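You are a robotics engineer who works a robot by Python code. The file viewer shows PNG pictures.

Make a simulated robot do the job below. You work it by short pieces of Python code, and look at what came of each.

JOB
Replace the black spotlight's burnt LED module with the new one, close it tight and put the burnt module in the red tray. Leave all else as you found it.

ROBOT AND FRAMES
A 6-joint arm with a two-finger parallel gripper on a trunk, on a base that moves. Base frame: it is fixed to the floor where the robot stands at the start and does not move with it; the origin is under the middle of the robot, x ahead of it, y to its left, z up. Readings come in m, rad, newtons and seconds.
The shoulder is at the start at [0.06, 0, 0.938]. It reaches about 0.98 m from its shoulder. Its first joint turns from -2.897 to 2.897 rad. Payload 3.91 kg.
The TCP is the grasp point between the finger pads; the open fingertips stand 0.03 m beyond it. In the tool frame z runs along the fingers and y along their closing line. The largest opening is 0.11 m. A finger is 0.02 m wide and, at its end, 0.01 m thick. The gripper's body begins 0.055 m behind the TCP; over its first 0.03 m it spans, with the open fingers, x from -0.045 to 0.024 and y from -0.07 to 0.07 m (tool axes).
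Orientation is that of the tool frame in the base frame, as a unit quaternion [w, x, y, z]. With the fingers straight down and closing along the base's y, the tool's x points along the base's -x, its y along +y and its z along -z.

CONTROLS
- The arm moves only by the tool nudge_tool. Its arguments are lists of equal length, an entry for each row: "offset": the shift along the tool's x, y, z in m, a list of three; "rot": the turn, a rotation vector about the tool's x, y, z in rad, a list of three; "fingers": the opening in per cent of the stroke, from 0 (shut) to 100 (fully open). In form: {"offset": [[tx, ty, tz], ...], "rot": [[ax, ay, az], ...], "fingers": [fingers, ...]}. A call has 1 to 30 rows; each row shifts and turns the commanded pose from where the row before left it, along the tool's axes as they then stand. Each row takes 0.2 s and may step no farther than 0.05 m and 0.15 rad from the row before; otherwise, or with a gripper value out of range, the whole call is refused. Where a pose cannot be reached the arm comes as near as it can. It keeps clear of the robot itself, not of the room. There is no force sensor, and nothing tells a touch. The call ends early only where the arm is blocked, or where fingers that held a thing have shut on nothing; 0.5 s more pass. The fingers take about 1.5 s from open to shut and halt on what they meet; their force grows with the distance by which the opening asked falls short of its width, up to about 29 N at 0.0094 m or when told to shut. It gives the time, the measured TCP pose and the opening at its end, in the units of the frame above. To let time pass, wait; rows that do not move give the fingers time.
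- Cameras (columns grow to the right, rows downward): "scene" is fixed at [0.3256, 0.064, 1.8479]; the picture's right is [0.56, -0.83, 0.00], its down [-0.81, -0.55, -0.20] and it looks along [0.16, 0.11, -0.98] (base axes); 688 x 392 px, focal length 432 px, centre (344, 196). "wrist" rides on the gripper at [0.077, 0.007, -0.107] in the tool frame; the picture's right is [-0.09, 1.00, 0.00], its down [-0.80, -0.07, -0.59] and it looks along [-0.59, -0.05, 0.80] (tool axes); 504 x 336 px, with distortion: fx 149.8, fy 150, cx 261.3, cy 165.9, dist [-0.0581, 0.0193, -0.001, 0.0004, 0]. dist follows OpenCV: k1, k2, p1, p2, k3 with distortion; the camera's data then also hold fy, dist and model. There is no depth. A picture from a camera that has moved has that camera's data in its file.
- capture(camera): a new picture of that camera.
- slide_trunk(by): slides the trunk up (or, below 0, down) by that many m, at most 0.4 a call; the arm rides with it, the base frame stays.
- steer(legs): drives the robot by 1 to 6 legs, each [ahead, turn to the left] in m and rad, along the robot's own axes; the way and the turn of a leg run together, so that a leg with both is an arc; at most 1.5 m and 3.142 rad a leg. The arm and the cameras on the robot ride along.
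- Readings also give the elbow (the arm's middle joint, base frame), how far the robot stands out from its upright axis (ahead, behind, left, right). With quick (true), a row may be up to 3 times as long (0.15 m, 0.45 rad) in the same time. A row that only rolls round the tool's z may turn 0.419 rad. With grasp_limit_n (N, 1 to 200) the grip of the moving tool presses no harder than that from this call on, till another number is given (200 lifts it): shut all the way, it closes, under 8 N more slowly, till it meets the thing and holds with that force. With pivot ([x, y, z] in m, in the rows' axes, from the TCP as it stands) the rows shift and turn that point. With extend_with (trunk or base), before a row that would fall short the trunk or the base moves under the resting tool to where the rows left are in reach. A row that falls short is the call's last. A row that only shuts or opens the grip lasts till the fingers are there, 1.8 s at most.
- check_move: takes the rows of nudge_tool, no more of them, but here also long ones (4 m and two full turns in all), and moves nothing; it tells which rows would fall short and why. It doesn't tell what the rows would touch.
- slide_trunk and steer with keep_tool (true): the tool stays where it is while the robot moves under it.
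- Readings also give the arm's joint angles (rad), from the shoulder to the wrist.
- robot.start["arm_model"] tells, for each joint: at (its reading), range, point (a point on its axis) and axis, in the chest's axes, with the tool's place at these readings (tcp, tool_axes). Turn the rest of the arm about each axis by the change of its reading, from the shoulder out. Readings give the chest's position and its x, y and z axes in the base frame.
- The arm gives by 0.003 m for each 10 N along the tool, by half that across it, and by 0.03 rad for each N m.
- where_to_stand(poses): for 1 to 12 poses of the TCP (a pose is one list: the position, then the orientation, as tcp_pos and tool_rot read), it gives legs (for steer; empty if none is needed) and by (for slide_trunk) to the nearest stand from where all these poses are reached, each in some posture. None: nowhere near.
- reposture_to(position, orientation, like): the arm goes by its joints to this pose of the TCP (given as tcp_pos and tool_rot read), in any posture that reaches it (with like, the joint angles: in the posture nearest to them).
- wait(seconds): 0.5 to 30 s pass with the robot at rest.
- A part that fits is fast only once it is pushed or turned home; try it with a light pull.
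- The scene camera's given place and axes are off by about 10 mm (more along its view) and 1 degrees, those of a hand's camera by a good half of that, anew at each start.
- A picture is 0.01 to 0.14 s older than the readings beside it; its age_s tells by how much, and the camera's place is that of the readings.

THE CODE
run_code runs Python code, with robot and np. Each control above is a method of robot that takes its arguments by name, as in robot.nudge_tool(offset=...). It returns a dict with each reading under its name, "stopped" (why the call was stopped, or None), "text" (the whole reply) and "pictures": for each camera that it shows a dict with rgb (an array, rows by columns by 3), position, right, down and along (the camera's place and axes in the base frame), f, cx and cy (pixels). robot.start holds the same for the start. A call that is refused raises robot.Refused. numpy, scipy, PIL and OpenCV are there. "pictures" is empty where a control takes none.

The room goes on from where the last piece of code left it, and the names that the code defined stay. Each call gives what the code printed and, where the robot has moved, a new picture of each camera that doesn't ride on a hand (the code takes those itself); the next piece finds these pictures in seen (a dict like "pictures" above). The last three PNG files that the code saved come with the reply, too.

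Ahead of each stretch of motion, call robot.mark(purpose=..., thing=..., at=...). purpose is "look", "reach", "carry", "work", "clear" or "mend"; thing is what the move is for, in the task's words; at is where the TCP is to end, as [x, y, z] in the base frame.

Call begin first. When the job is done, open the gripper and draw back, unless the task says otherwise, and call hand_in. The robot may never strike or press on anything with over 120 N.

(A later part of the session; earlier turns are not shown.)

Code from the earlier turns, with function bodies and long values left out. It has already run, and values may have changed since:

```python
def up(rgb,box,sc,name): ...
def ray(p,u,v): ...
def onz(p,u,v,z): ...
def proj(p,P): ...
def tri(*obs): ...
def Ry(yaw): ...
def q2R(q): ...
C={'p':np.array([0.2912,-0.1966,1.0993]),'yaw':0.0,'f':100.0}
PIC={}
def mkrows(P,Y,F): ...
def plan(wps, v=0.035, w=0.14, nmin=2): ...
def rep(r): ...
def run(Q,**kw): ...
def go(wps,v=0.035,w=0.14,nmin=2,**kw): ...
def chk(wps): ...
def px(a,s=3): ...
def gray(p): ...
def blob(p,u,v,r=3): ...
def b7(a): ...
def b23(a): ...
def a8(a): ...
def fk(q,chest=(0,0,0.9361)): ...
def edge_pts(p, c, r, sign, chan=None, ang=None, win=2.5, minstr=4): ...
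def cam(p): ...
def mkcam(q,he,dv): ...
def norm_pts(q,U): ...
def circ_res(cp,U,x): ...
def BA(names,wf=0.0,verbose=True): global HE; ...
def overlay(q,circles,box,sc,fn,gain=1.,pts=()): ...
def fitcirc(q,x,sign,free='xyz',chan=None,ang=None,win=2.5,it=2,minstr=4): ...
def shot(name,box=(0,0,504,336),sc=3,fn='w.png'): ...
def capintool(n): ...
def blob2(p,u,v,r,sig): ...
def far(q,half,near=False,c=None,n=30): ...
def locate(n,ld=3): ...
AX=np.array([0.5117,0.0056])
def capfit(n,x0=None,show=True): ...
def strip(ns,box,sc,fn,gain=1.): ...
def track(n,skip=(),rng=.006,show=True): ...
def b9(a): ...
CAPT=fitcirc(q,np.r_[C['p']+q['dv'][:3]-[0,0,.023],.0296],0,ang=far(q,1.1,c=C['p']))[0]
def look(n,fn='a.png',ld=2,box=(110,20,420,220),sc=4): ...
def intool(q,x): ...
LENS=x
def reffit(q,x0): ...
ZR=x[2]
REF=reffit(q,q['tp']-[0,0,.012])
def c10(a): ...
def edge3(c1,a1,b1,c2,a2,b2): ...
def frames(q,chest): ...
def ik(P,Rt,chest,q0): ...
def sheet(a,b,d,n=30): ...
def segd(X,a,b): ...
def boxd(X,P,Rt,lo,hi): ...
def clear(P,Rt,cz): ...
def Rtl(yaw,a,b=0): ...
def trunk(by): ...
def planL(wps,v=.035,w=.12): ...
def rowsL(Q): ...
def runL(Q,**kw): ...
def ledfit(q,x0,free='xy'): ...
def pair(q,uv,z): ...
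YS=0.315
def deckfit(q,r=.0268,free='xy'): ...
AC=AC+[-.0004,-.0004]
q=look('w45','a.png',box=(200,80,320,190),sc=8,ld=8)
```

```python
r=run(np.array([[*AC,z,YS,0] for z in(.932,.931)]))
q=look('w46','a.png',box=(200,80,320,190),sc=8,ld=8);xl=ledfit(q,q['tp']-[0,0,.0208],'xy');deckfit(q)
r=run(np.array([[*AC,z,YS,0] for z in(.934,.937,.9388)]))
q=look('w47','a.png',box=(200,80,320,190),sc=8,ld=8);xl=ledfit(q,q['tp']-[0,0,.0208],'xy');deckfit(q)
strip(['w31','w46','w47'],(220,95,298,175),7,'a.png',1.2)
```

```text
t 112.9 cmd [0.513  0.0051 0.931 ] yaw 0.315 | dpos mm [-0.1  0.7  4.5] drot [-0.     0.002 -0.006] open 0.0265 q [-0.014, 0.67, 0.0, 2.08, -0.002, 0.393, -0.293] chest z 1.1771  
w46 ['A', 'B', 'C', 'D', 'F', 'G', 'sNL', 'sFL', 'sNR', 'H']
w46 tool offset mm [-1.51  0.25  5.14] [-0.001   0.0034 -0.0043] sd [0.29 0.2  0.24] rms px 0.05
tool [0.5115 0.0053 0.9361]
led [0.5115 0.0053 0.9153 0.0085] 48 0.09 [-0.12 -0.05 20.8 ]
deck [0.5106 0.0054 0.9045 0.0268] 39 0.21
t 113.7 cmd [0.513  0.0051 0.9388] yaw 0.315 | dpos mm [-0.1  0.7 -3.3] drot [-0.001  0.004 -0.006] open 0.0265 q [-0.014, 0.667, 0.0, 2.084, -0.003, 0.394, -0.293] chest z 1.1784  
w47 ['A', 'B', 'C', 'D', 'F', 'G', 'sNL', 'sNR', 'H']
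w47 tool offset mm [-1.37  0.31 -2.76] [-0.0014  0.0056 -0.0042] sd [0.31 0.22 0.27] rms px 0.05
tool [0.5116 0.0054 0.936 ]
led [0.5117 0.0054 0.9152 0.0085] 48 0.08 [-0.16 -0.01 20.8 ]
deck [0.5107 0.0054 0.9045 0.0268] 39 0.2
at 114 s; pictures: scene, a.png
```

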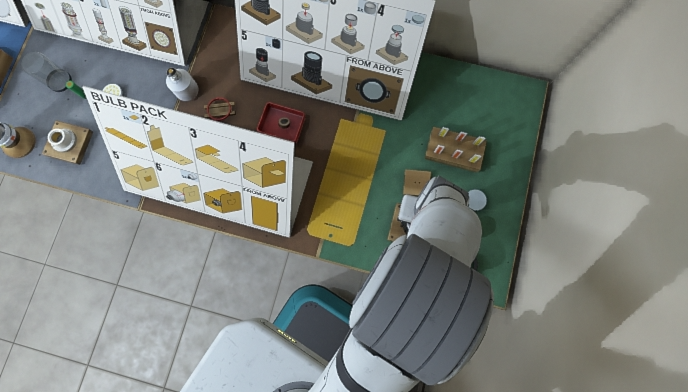

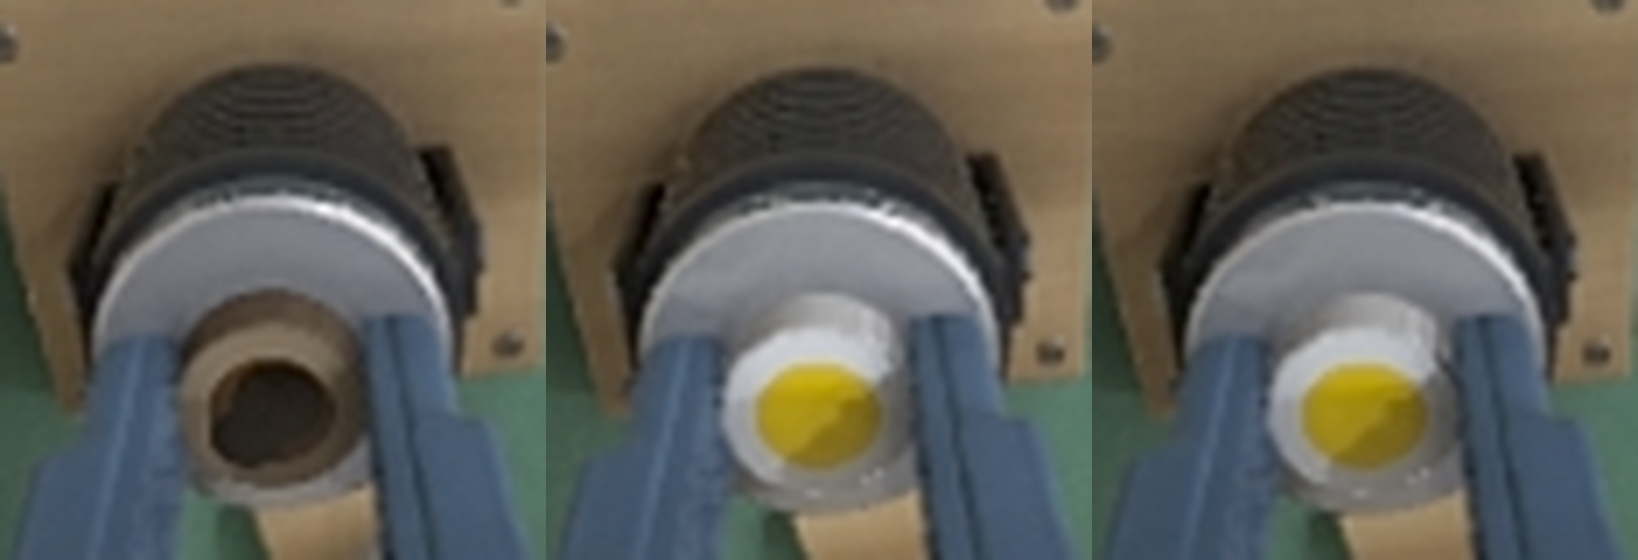

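```python
robot.mark(purpose='clear',thing="new LED module",at=[*AX,0.96])
r=run(np.array([[*AC,.937,YS,0],[*AC,.937,YS,38]]))
robot.mark(purpose='reach',thing="spotlight's reflector ring",at=[*REF[:2],0.859])
RC=np.array([0.5726,-0.1022])
r=go([([AC[0]+.002,AC[1]-.003,0.958],YS,46),([0.555,-0.07,0.95],0.3,58),([*RC,0.905],0.3,58),([*RC,0.89],0.3,58)],v=0.022)
q=look('w48','a.png',box=(0,0,504,336),sc=3);x=reffit(q,np.r_[REF[:2],.8475])
```

```text
t 114.6 cmd [0.513  0.0051 0.937 ] yaw 0.315 | dpos mm [-0.5  0.2 -1.6] drot [-0.001  0.004 -0.006] open 0.0417 q [-0.012, 0.667, 0.0, 2.084, -0.002, 0.393, -0.295] chest z 1.1787  
t 117.1 cmd [ 0.5726 -0.1022  0.89  ] yaw 0.300 | dpos mm [-0.3 -0.6 -2.6] drot [-0.     0.002 -0.003] open 0.0636 q [0.199, 0.86, 0.0, 1.834, 0.0, 0.45, -0.494] chest z 1.1787  
w48 ['D', 'G', 'sNR', 'H']
w48 tool offset mm [-1.81 -1.31 -2.41] [ 0.0012  0.0067 -0.002 ] sd [0.28 0.25 0.35] rms px 0.06
tool [ 0.5708 -0.1035  0.8876]
refl [ 0.5707 -0.1028  0.8472] 48 0.37 [-0.41  0.6  40.41]
at 117 s; pictures: scene, a.png
```

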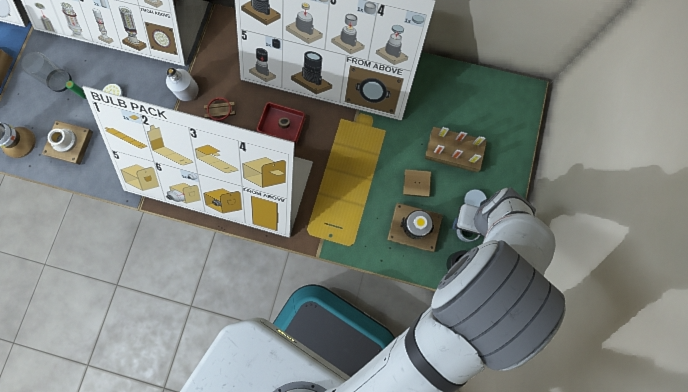

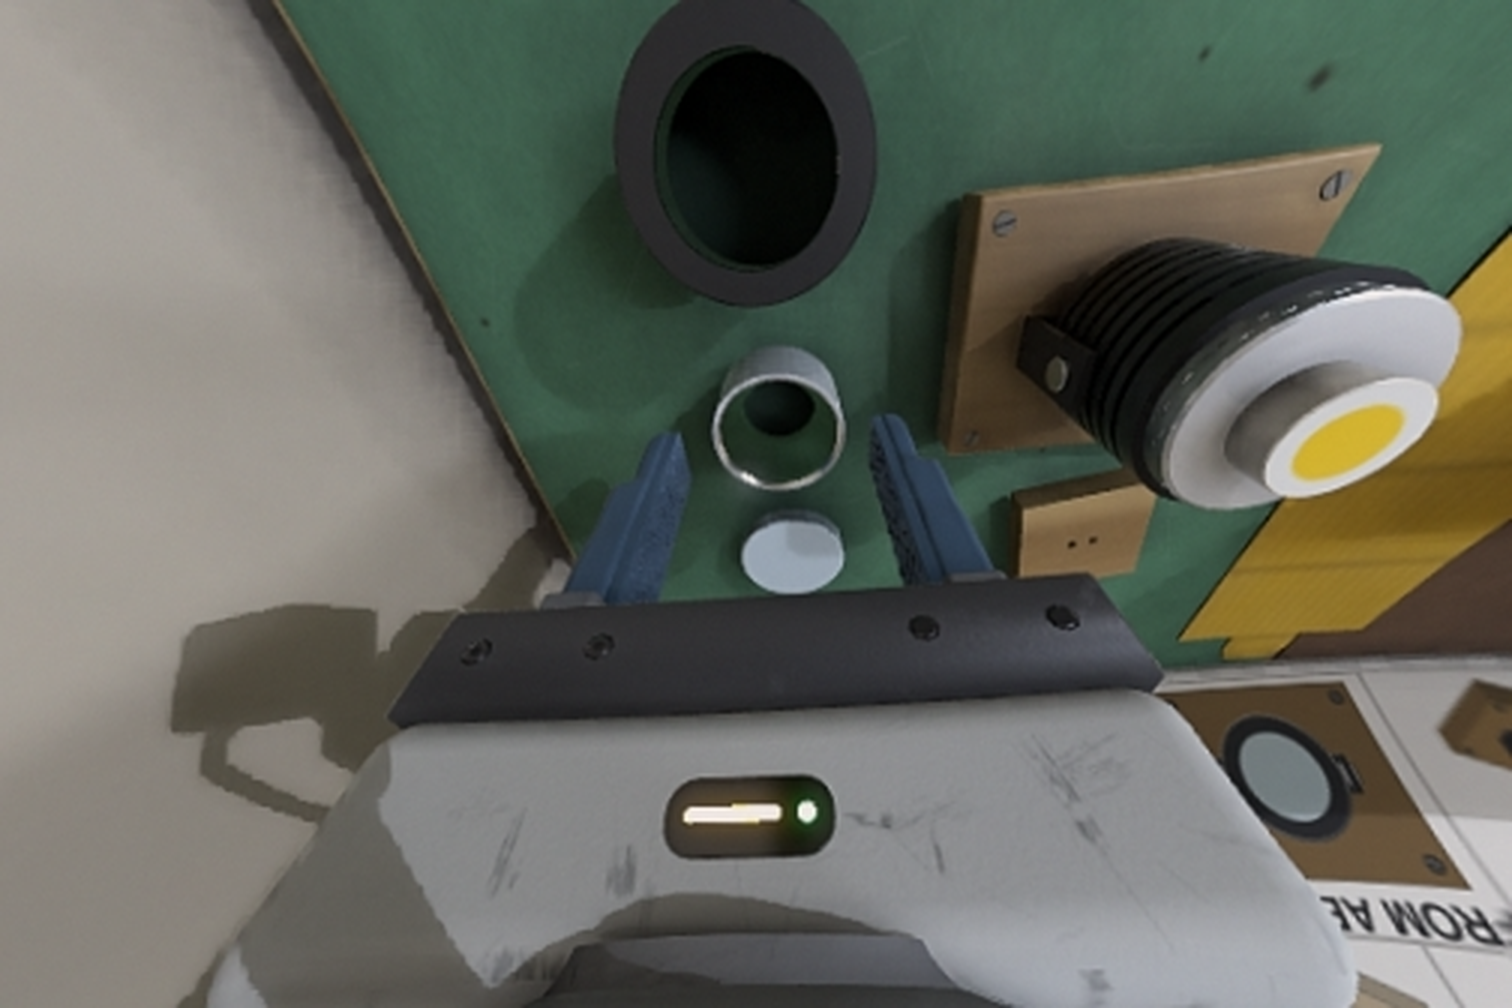

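```python
RC=np.array([0.5726,-0.1016])
Q=plan([([*RC,0.861],0.3,54)],v=0.011)
r=run(np.vstack([Q,[*RC,0.861,0.3,0]]),grasp_limit_n=20)
q=look('w49','a.png');x=reffit(q,np.r_[REF[:2],.8475])
assert .045<r['opening']<.05
robot.mark(purpose='carry',thing="reflector ring back over the new module",at=[*AX,0.942])
AC=AX+[.0016,.0003]
r=go([([RC[0]-.001,RC[1]+.002,0.90],0.3,0),([0.558,-0.075,0.958],0.3,0),([0.522,-0.01,0.970],0.3,0),([*AC,0.963],0.3,0)],v=0.022)
q=look('w50','a.png',box=(200,70,320,190),sc=8);x=reffit(q,q['tp']-[0,0,.0115])
x2,k,sd,_=fitcirc(q,np.r_[x[:2],x[2]-.027,.0238],0,free='xy',ang=far(q,1.0,True));print('bottom',x2,k,sd,intool(q,x2))
```

```text
t 119.1 cmd [ 0.5726 -0.1016  0.861 ] yaw 0.300 | dpos mm [-1.5 -0.7 -2. ] drot [-0.001  0.004 -0.003] open 0.0474 q [0.195, 0.922, 0.0, 1.813, -0.002, 0.408, -0.492] chest z 1.1787  
w49 ['D', 'G', 'sNL', 'sFR', 'sNR']
w49 tool offset mm [-1.45 -0.13 -2.33] [-0.0059  0.0134 -0.0025] sd [0.12 0.18 0.26] rms px 0.38
tool [ 0.5711 -0.1017  0.8587]
refl [ 0.5711 -0.1019  0.8462] 48 0.37 [-0.06 -0.08 12.46]
t 122.0 cmd [0.5133 0.0059 0.963 ] yaw 0.300 | dpos mm [-0.8  0.4 -1.5] drot [-0.003  0.004 -0.003] open 0.0474 q [-0.012, 0.609, 0.0, 2.087, 0.0, 0.447, -0.284] chest z 1.1787  
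w50 ['A', 'B', 'C', 'D', 'F', 'G', 'sNL', 'H']
w50 tool offset mm [-1.79 -1.03 -1.88] [ 0.0005  0.0053 -0.0023] sd [0.43 0.34 0.35] rms px 0.04
tool [0.5115 0.0049 0.9611]
refl [0.5113 0.0048 0.9491] 45 0.44 [ 0.16  0.01 12.01]
bottom [0.5112 0.0048 0.9221 0.0238] 30 0.11 [ 0.15 -0.04 39.01]
at 122 s; pictures: scene, a.png
```

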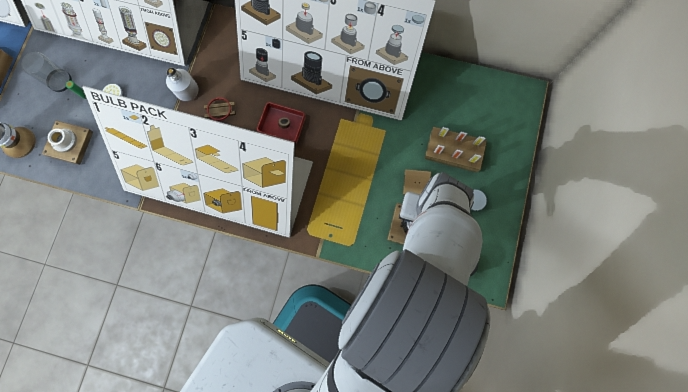

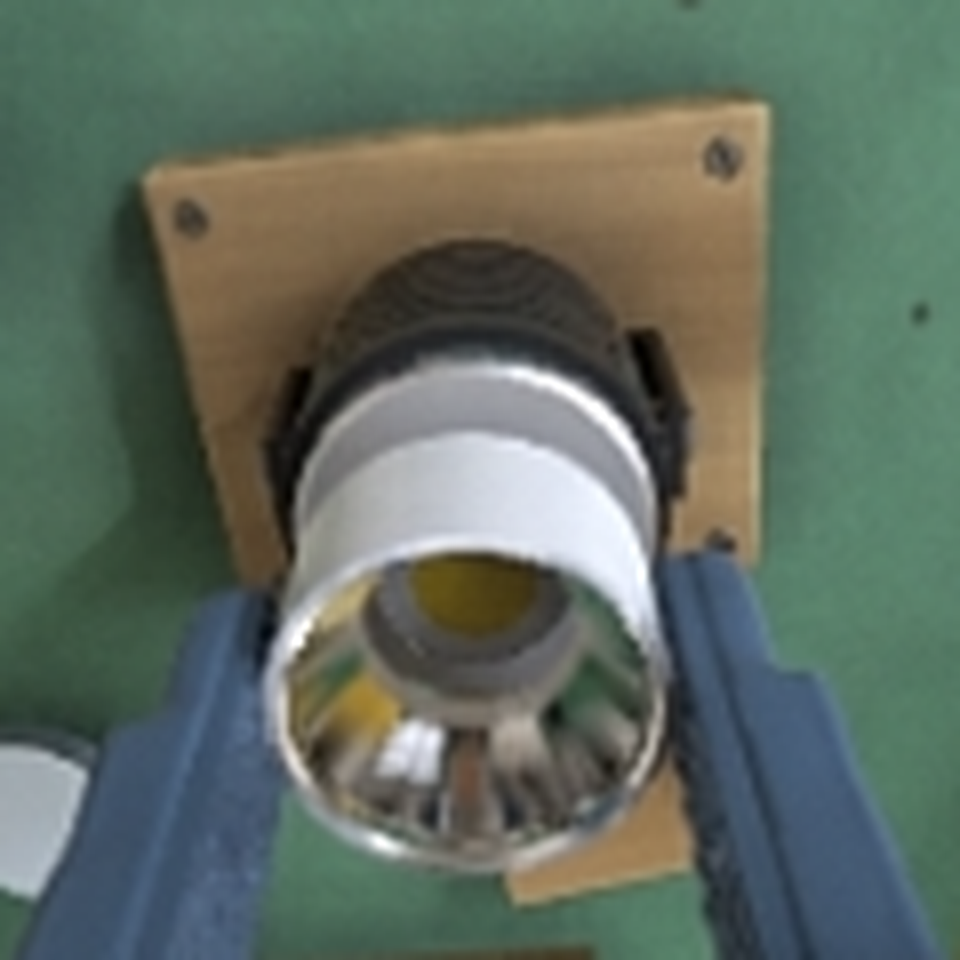

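```python
AC=AC+[.0004,.0007]
r=run(np.array([[*AC,z,.3,0] for z in(.961,.958,.955,.952,.949,.946,.944,.9425)]))
q=look('w51','a.png',box=(200,80,320,190),sc=8,ld=5);x=reffit(q,q['tp']-[0,0,.012])
strip(['w26','w51'],(220,95,298,185),8,'a.png',1.2)
```

```text
t 123.7 cmd [0.5137 0.0066 0.9425] yaw 0.300 | dpos mm [-1.   0.1 -0.5] drot [-0.003  0.004 -0.003] open 0.0474 q [-0.016, 0.654, 0.0, 2.082, 0.0, 0.408, -0.281] chest z 1.1788  
w51 ['A', 'B', 'C', 'D', 'F', 'G', 'sNL', 'sNR', 'H']
w51 tool offset mm [-1.4  -0.23 -0.26] [-0.0009  0.006  -0.0025] sd [0.34 0.23 0.29] rms px 0.05
tool [0.5123 0.0064 0.9422]
refl [0.5118 0.0062 0.9305] 42 0.42 [ 0.44 -0.08 11.78]
at 124 s; pictures: scene, a.png
```

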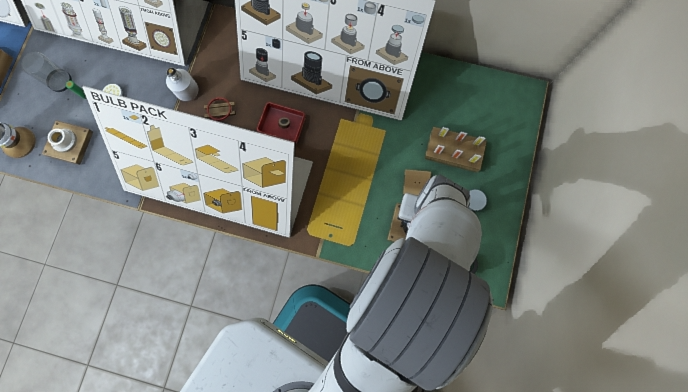

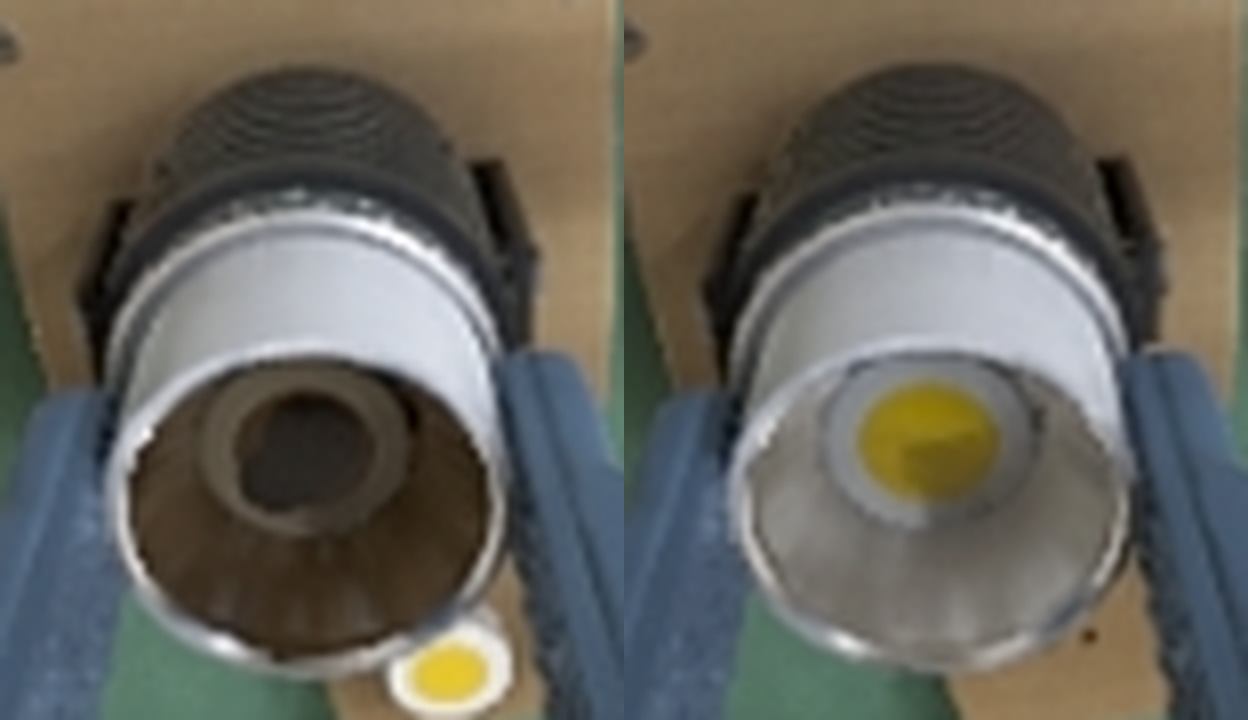

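```python
AC=AC+[-.0004,-.0006]
r=run(np.array([[*AC,.9437,.3,0]]))
robot.mark(purpose='clear',thing="reflector ring",at=[*AX,0.975])
r=run(np.array([[*AC,.9437,.3,57]]))
q=look('w52','b.png',box=(200,80,320,190),sc=8);x=reffit(q,np.r_[AX,ZR])
x2,k,sd,_=fitcirc(q,np.r_[AX,.904,.0238],0,free='xy',ang=far(q,1.0,True),win=1.2);print('bottom',x2,k,sd)
robot.mark(purpose='reach',thing="spotlight's lens",at=[0.644,-0.081,0.856])
LC=np.array([0.6455,-0.080])
r=go([([*AC,0.972],.3,58),([0.55,-0.018,0.98],0.3,58),([0.625,-0.067,0.94],0.3,58),([*LC,0.885],0.3,58)],v=0.026)
q=look('w53','a.png',box=(0,0,504,336),sc=3)
x,k,sd,_=fitcirc(q,np.r_[LENS[:2],.8345,.0248],-1,ang=far(q,1.5,c=C['p']),free='xy',win=3.5);print(x,k,sd,intool(q,x))
for n in('w38','w41','w48'):
    print(n,fitcirc(PIC[n],np.r_[LENS[:2],.8345,.0248],-1,ang=far(PIC[n],1.4,c=LENS),free='xy',win=3.5)[:3])
```

```text
t 124.1 cmd [0.5133 0.006  0.9437] yaw 0.300 | dpos mm [-0.7  0.6 -1.7] drot [-0.002  0.002 -0.003] open 0.0474 q [-0.016, 0.653, 0.0, 2.082, 0.0, 0.407, -0.283] chest z 1.1787  
t 124.9 cmd [0.5133 0.006  0.9437] yaw 0.300 | dpos mm [-0.9  0.3 -2. ] drot [-0.003  0.004 -0.003] open 0.0624 q [-0.014, 0.654, 0.0, 2.084, 0.0, 0.407, -0.283] chest z 1.1787  
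w52 ['A', 'B', 'C', 'D', 'F', 'G', 'sNL', 'sNR', 'H']
w52 tool offset mm [-1.21 -0.08 -1.69] [-0.0002  0.0068 -0.0028] sd [0.33 0.23 0.28] rms px 0.04
tool [0.5121 0.0059 0.942 ]
refl [0.5113 0.0056 0.9307] 42 0.46 [ 0.73 -0.07 11.36]
bottom [0.5114 0.0056 0.904  0.0238] 23 0.06
t 127.4 cmd [ 0.6455 -0.08    0.885 ] yaw 0.300 | dpos mm [-0.1  0.7 -1.8] drot [-0.001  0.004 -0.003] open 0.0624 q [0.134, 0.97, 0.0, 1.573, 0.0, 0.6, -0.431] chest z 1.1787  
w53 ['E', 'sFL', 'sFR']
w53 tool offset mm [-1.85  0.91 -1.3 ] [-0.0019 -0.0027  0.0005] sd [0.27 0.3  0.87] rms px 0.07
tool [ 0.6436 -0.0791  0.8837]
[ 0.6447 -0.0802  0.8345  0.0248] 30 0.14 [-0.61 -1.25 49.21]
w38 (array([ 0.644 , -0.0805,  0.8345,  0.0248]), 30, 0.1)
w41 (array([ 0.6441, -0.0805,  0.8345,  0.0248]), 30, 0.11)
w48 (array([ 0.6442, -0.0807,  0.8345,  0.0248]), 30, 0.14)
at 127 s; pictures: scene, b.png, a.png
```

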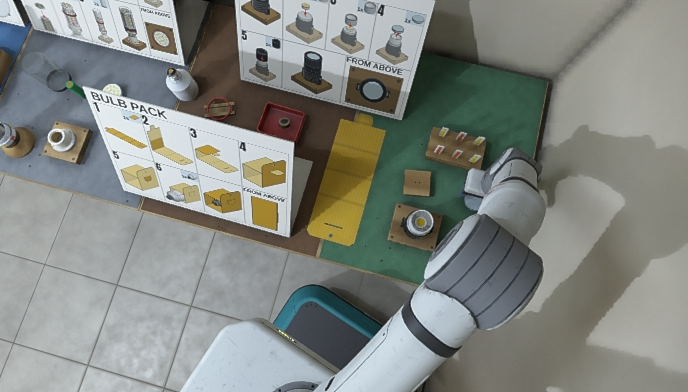

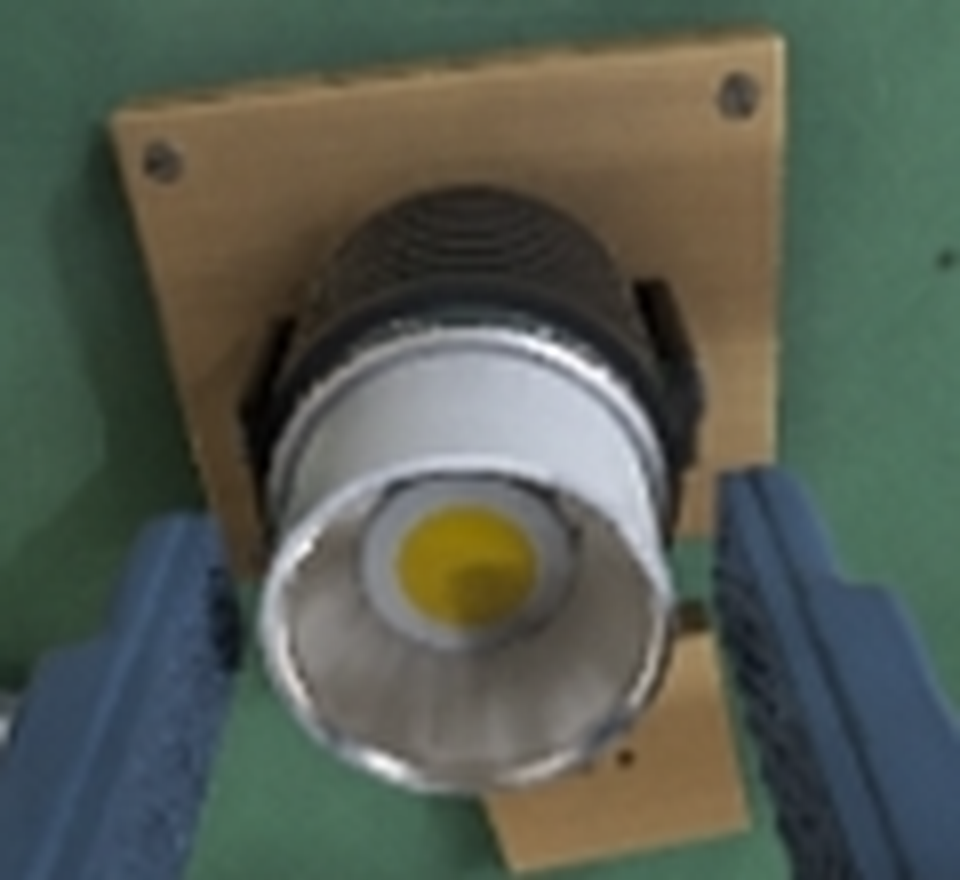

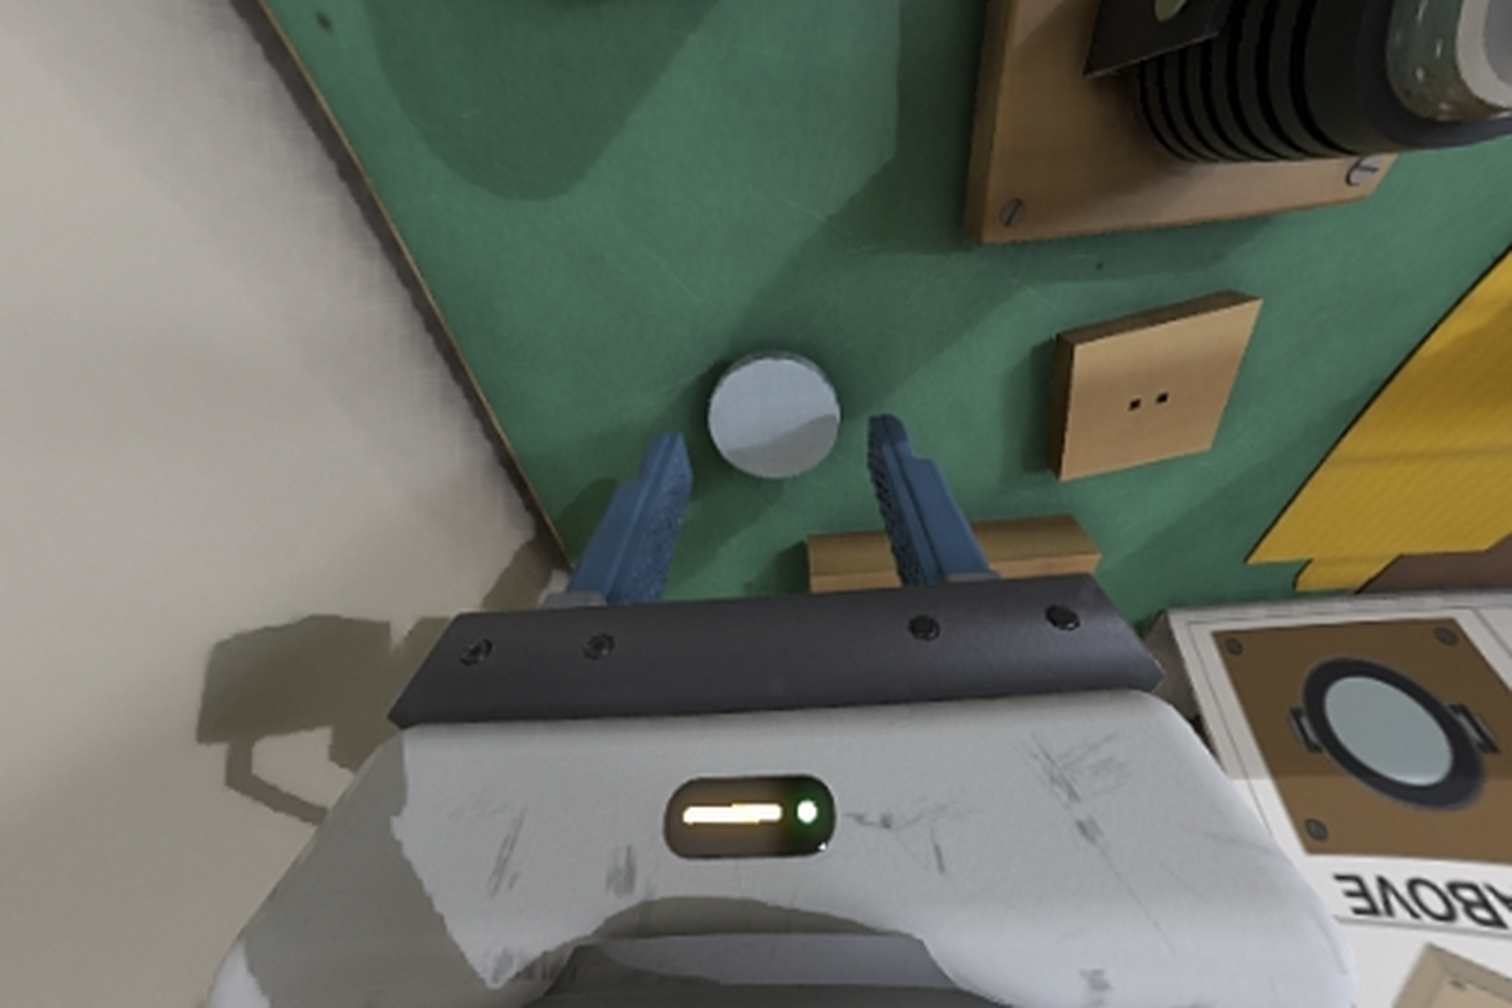

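```python
LC=np.array([0.6461,-0.0811])
Q=plan([([*LC,0.8580],0.3,54)],v=0.010)
r=run(np.vstack([Q,[*LC,0.8580,0.3,0]]))
def lensfit(q,dz=.0218):
    x,k,sd,_=fitcirc(q,np.r_[q['tp']-[0,0,dz],.0248],0,chan=[-.3,0,1],ang=far(q,1.2,c=q['tp']),free='xy',win=2.5);print('lens',x,k,sd,intool(q,x));return x
q=look('w54','a.png');lensfit(q);lensfit(PIC['w21']);lensfit(PIC['w22']);lensfit(PIC['w23'])
assert .046<r['opening']<.051
robot.mark(purpose='carry',thing="lens back onto the reflector ring",at=[*AX,0.962])
AC=AX+[.0015,.0009]
r=go([([LC[0]-.003,LC[1]+.002,0.895],0.3,0),([0.60,-0.052,0.965],0.3,0),([0.53,-0.005,0.982],0.3,0),([*AC,0.972],0.3,0)],v=0.025)
q=look('w55','a.png',box=(200,70,320,190),sc=8);lensfit(q)
strip(['w21','w22','w55'],(220,95,298,185),7,'a.png',1.2)
```

```text
t 129.4 cmd [ 0.6461 -0.0811  0.858 ] yaw 0.300 | dpos mm [-1.1  1.2 -2.2] drot [-0.001  0.004 -0.003] open 0.0488 q [0.138, 1.025, 0.0, 1.552, 0.0, 0.567, -0.433] chest z 1.1787  
w54 ['E', 'sFR']
w54 tool offset mm [-2.07 -0.22 -0.23] [-0.0019 -0.0006 -0.0002] sd [0.21 0.54 0.96] rms px 0.02
tool [ 0.644  -0.0813  0.8578]
lens [ 0.6441 -0.0814  0.836   0.0248] 29 0.19 [-0.04 -0.   21.8 ]
lens [0.5123 0.0058 0.94   0.0248] 30 0.55 [-1.2  0.3 21.8]
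lens [0.5123 0.0056 0.9568 0.0248] 26 0.45 [-1.13  0.21 21.8 ]
lens [ 0.6444 -0.0806  0.8347  0.0248] 29 0.23 [-1.32 -0.29 21.8 ]
t 132.0 cmd [0.5132 0.0065 0.972 ] yaw 0.300 | dpos mm [-1.   0.9 -2.5] drot [-0.002  0.002 -0.003] open 0.0488 q [-0.016, 0.59, 0.0, 2.089, -0.002, 0.466, -0.281] chest z 1.1787  
w55 ['A', 'B', 'C', 'D', 'F', 'G', 'sNL', 'sFL', 'sNR', 'H']
w55 tool offset mm [-1.88 -0.36 -1.27] [-0.0002  0.0034 -0.0023] sd [0.45 0.28 0.3 ] rms px 0.07
tool [0.5113 0.0061 0.9707]
lens [0.5112 0.0066 0.9489 0.0248] 29 0.32 [-0.14  0.45 21.8 ]
at 132 s; pictures: scene, a.png
```

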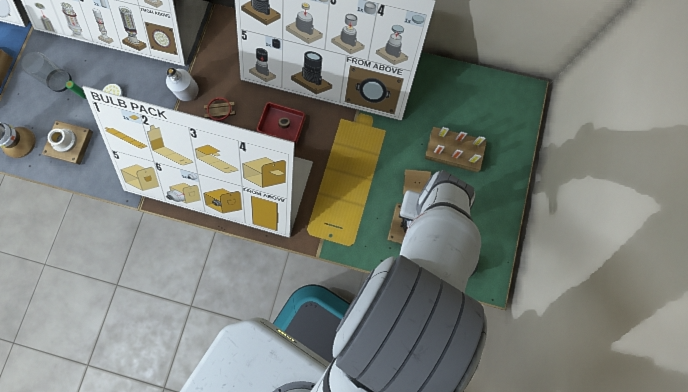

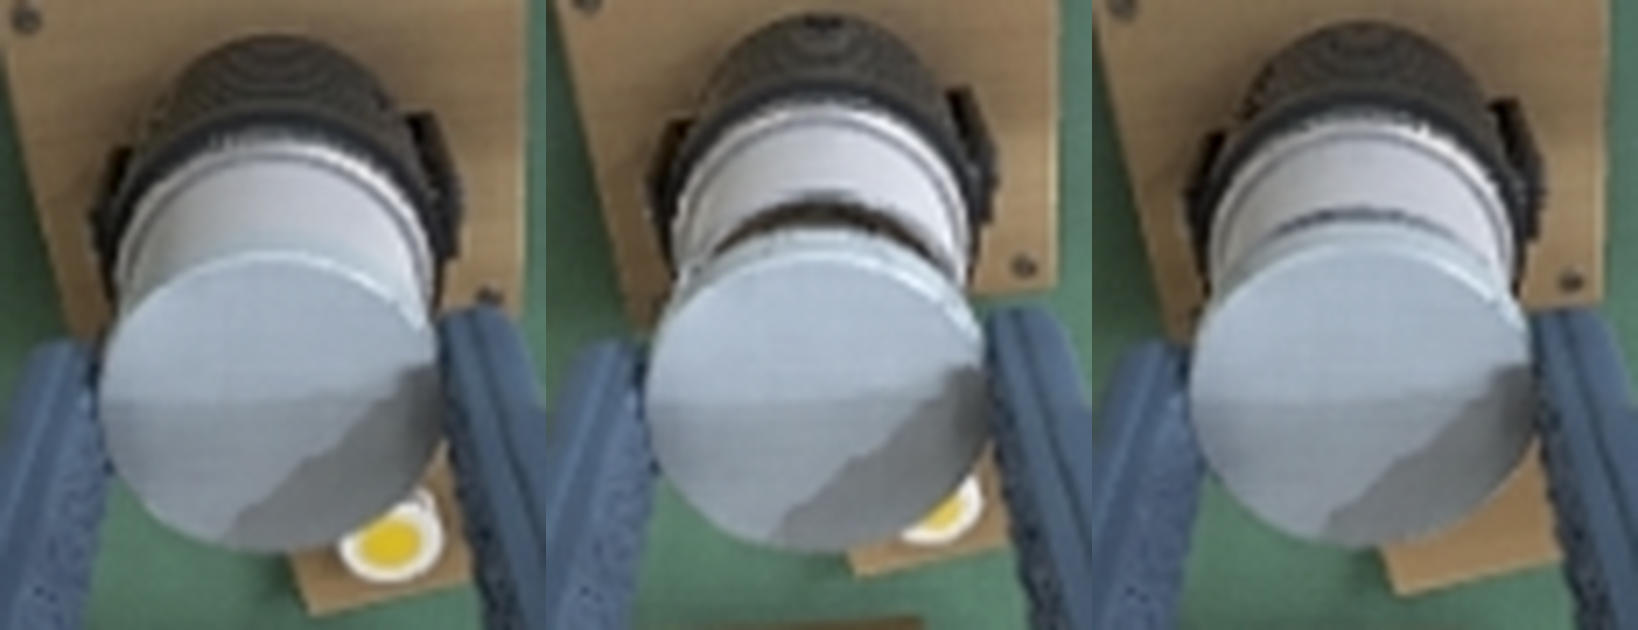

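```python
AC=AC+[.0002,-.0007]
r=run(np.array([[*AC,z,.3,0] for z in(.9705,.968,.9655,.9635,.962)]))
q=look('w56','a.png',box=(200,70,320,190),sc=8,ld=5);lensfit(q)
strip(['w21','w56'],(220,95,298,185),8,'a.png',1.2)
```

```text
t 133.3 cmd [0.5134 0.0058 0.962 ] yaw 0.300 | dpos mm [ 0.7 -0.2 -1.2] drot [-0.001  0.004 -0.003] open 0.0488 q [-0.014, 0.609, 0.0, 2.086, 0.0, 0.449, -0.283] chest z 1.1788  
w56 ['A', 'B', 'C', 'D', 'F', 'G', 'sNL', 'sNR', 'H']
w56 tool offset mm [-1.72  0.12 -0.11] [ 0.0003  0.0056 -0.0023] sd [0.44 0.28 0.33] rms px 0.04
tool [0.5117 0.0059 0.9619]
lens [0.5115 0.0064 0.9401 0.0248] 29 0.39 [-0.05  0.46 21.8 ]
at 133 s; pictures: scene, a.png
```

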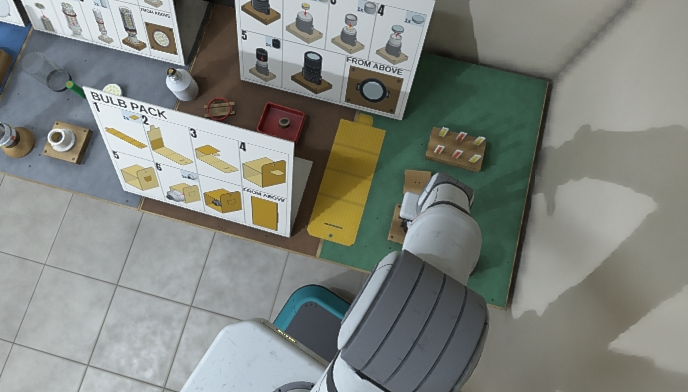

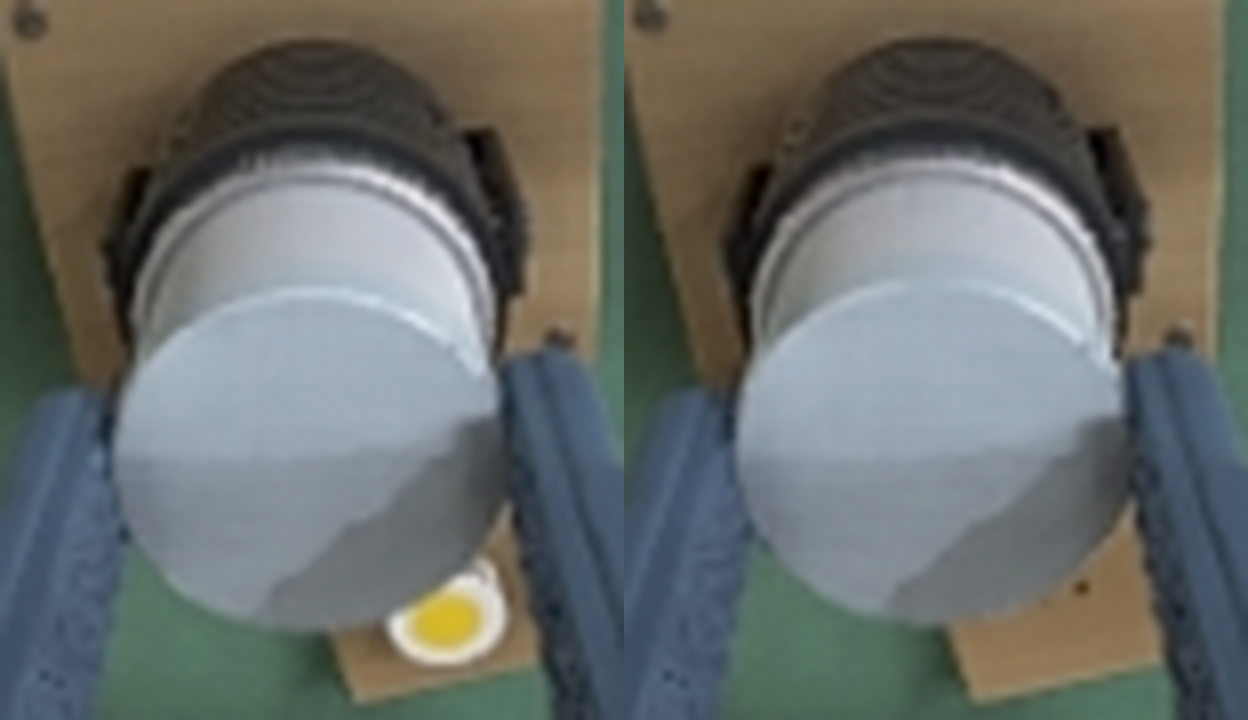

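```python
AC=AC+[.0004,-.0005]
r=run(np.array([[*AC,.9625,.3,0]]))
robot.mark(purpose='clear',thing="spotlight's lens",at=[*AX,0.985])
r=run(np.array([[*AC,.9625,.3,58]]))
q=look('w57','b.png',box=(200,80,320,190),sc=8)
print(fitcirc(q,np.r_[AX,.940,.0248],-1,ang=far(q,1.5),free='xy')[:3],fitcirc(q,np.r_[AX,.904,.0238],0,free='xy',ang=far(q,1.0,True),win=1.2)[:3])
for n in('w22','w48','w55'): print(n,fitcirc(PIC[n],np.r_[CAPT[:2],.8675,.0296],1,chan=[-1,1,0],ang=far(PIC[n],1.3,c=CAPT),free='xy')[:3])
CC=np.array([0.4958,-0.1252])
robot.mark(purpose='reach',thing="black spotlight's cap",at=[0.494,-0.1255,0.866])
r=go([([AC[0],AC[1]-.002,0.984],.25,62),([0.505,-0.065,0.982],-0.15,68),([0.497,-0.119,0.94],-0.5,68),([*CC,0.91],-0.6,68)],v=0.022,w=.12)
q=look('w58','a.png',box=(0,0,504,336),sc=3)
x,k,sd,_=fitcirc(q,np.r_[CAPT[:2],.8675,.0296],1,chan=[-1,1,0],ang=far(q,1.3,c=CAPT),free='xy');print(x,k,sd,intool(q,x))
```

```text
t 133.8 cmd [0.5138 0.0053 0.9625] yaw 0.300 | dpos mm [-0.6  0.4 -1.4] drot [-0.     0.002 -0.003] open 0.0488 q [-0.012, 0.609, 0.0, 2.087, 0.002, 0.449, -0.288] chest z 1.1787  
t 134.6 cmd [0.5138 0.0053 0.9625] yaw 0.300 | dpos mm [-0.5  0.2 -1.7] drot [-0.001  0.004 -0.003] open 0.0639 q [-0.012, 0.609, 0.0, 2.087, 0.0, 0.449, -0.286] chest z 1.1787  
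w57 ['A', 'B', 'C', 'D', 'F', 'G', 'sNL', 'H']
w57 tool offset mm [-1.97 -0.75 -0.9 ] [ 0.0003  0.0057 -0.0024] sd [0.44 0.34 0.35] rms px 0.04
tool [0.5118 0.0046 0.9616]
(array([0.5113, 0.0043, 0.94  , 0.0248]), 22, 0.66) (array([0.5114, 0.005 , 0.904 , 0.0238]), 18, 0.08)
w22 (array([ 0.4946, -0.1262,  0.8675,  0.0296]), 30, 0.22)
w48 (array([ 0.4945, -0.1259,  0.8675,  0.0296]), 25, 0.38)
w55 (array([ 0.4946, -0.1261,  0.8675,  0.0296]), 30, 0.23)
t 137.1 cmd [ 0.4958 -0.1252  0.91  ] yaw -0.600 | dpos mm [-1.4 -0.6 -2.4] drot [ 0.003  0.003 -0.011] open 0.0737 q [0.281, 0.731, 0.0, 2.075, 0.002, 0.337, 0.326] chest z 1.1787  
w58 ['F', 'G', 'sNR', 'H']
w58 tool offset mm [-1.93  0.12 -2.08] [ 0.0037  0.0029 -0.0065] sd [0.35 0.31 0.22] rms px 0.05
tool [ 0.4939 -0.1251  0.9079]
[ 0.4946 -0.1259  0.8675  0.0296] 30 0.29 [-1.24 -0.35 40.42]
at 137 s; pictures: scene, b.png, a.png
```

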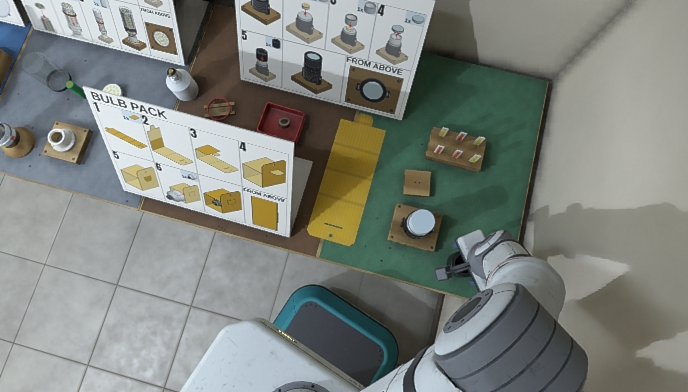

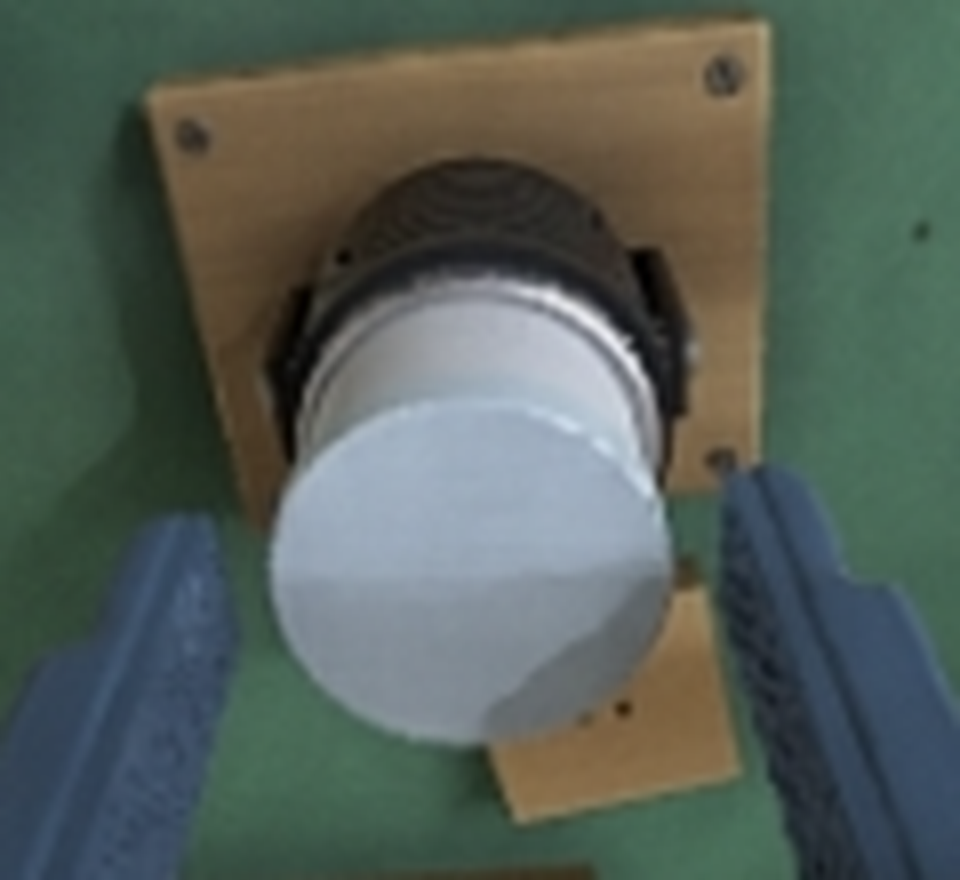

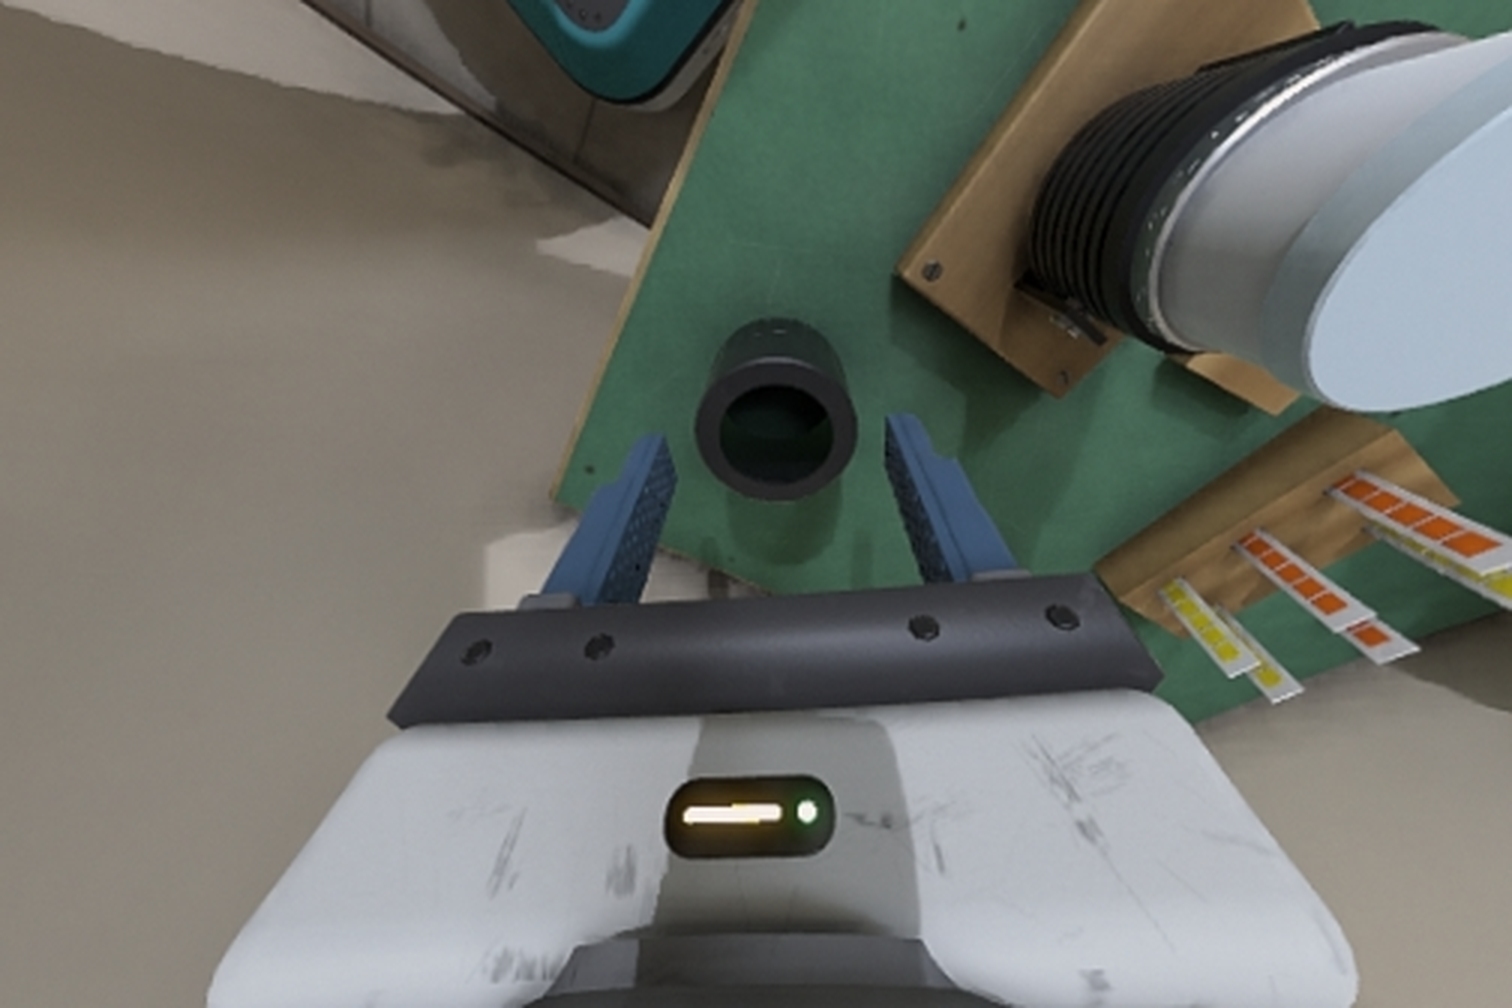

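```python
print('lens side view',fitcirc(q,np.r_[AX,.9405,.024],-1,free='xyz',ang=far(q,2.2,True,n=60),win=4)[:3])
overlay(q,[np.r_[AX,.9405,.024],np.r_[AX,.9307,.0248],np.r_[AX,.904,.0238]],(354,0,504,150),7,'b.png')
CC=np.array([0.4964,-0.1260])
Q=plan([([*CC,0.869],-0.6,64)],v=0.014)
r=run(np.vstack([Q,[*CC,0.869,-0.6,0]]),grasp_limit_n=200)
assert .057<r['opening']<.061
q=look('w59','a.png')
robot.mark(purpose='carry',thing="cap back onto the spotlight",at=[*AX,0.948])
AC=AX+[.0017,.0003]
r=go([([*CC,0.91],-0.55,0),([0.499,-0.10,0.99],-0.2,0),([0.509,-0.03,1.008],0.35,0),([*AC,0.997],0.6,0)],v=0.026,w=.12)
q=look('w60','a.png',box=(200,70,320,195),sc=8)
def capfit2(q):
    x,k,sd,_=fitcirc(q,np.r_[q['tp']+[0,0,.0005],.0296],1,ang=far(q,1.0,c=q['tp']),free='xy',win=3);print('cap top',x,k,sd,intool(q,x))
    x2,k,sd,_=fitcirc(q,np.r_[q['tp']-[0,0,.0462],.0296],0,ang=far(q,1.0,True,c=q['tp']),free='xy',win=2);print('cap bottom',x2,k,sd,intool(q,x2));return x,x2
capfit2(PIC['w59']);x,x2=capfit2(q)
overlay(q,[x,x2],(200,70,320,195),8,'a.png',gain=1.4)
```

```text
lens side view (array([0.5093, 0.003 , 0.9423, 0.024 ]), 30, 0.28)
t 139.1 cmd [ 0.4964 -0.126   0.869 ] yaw -0.600 | dpos mm [-1.   0.7 -1.2] drot [-0.     0.006 -0.009] open 0.0593 q [0.281, 0.831, 0.0, 2.049, 0.0, 0.267, 0.326] chest z 1.1787  
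w59 ['F', 'sNR']
w59 tool offset mm [-2.1   0.79 -1.31] [ 0.004   0.0011 -0.0049] sd [0.34 0.32 0.53] rms px 0.02
tool [ 0.4943 -0.1252  0.8677]
t 142.2 cmd [0.5134 0.0059 0.997 ] yaw 0.600 | dpos mm [ 1.5  0.6 -1.6] drot [ 0.003  0.003 -0.007] open 0.0593 q [-0.012, 0.536, 0.0, 2.084, 0.009, 0.525, -0.588] chest z 1.1787  
w60 ['A', 'B', 'C', 'D', 'G', 'sNL', 'sNR', 'H']
w60 tool offset mm [-1.29  0.26 -1.27] [ 0.0027  0.0048 -0.0055] sd [0.69 0.45 0.36] rms px 0.04
tool [0.5121 0.0062 0.9957]
cap top [ 0.4945 -0.1253  0.8682  0.0296] 30 0.43 [-0.16  0.06 -0.5 ]
cap bottom [ 0.4945 -0.1252  0.8215  0.0296] 30 0.17 [-0.33 -0.02 46.2 ]
cap top [0.5122 0.0063 0.9962 0.0296] 30 0.2 [-0.14  0.08 -0.5 ]
cap bottom [0.5122 0.0065 0.9495 0.0296] 28 0.3 [-0.37 -0.05 46.2 ]
at 142 s; pictures: scene, b.png, a.png
```

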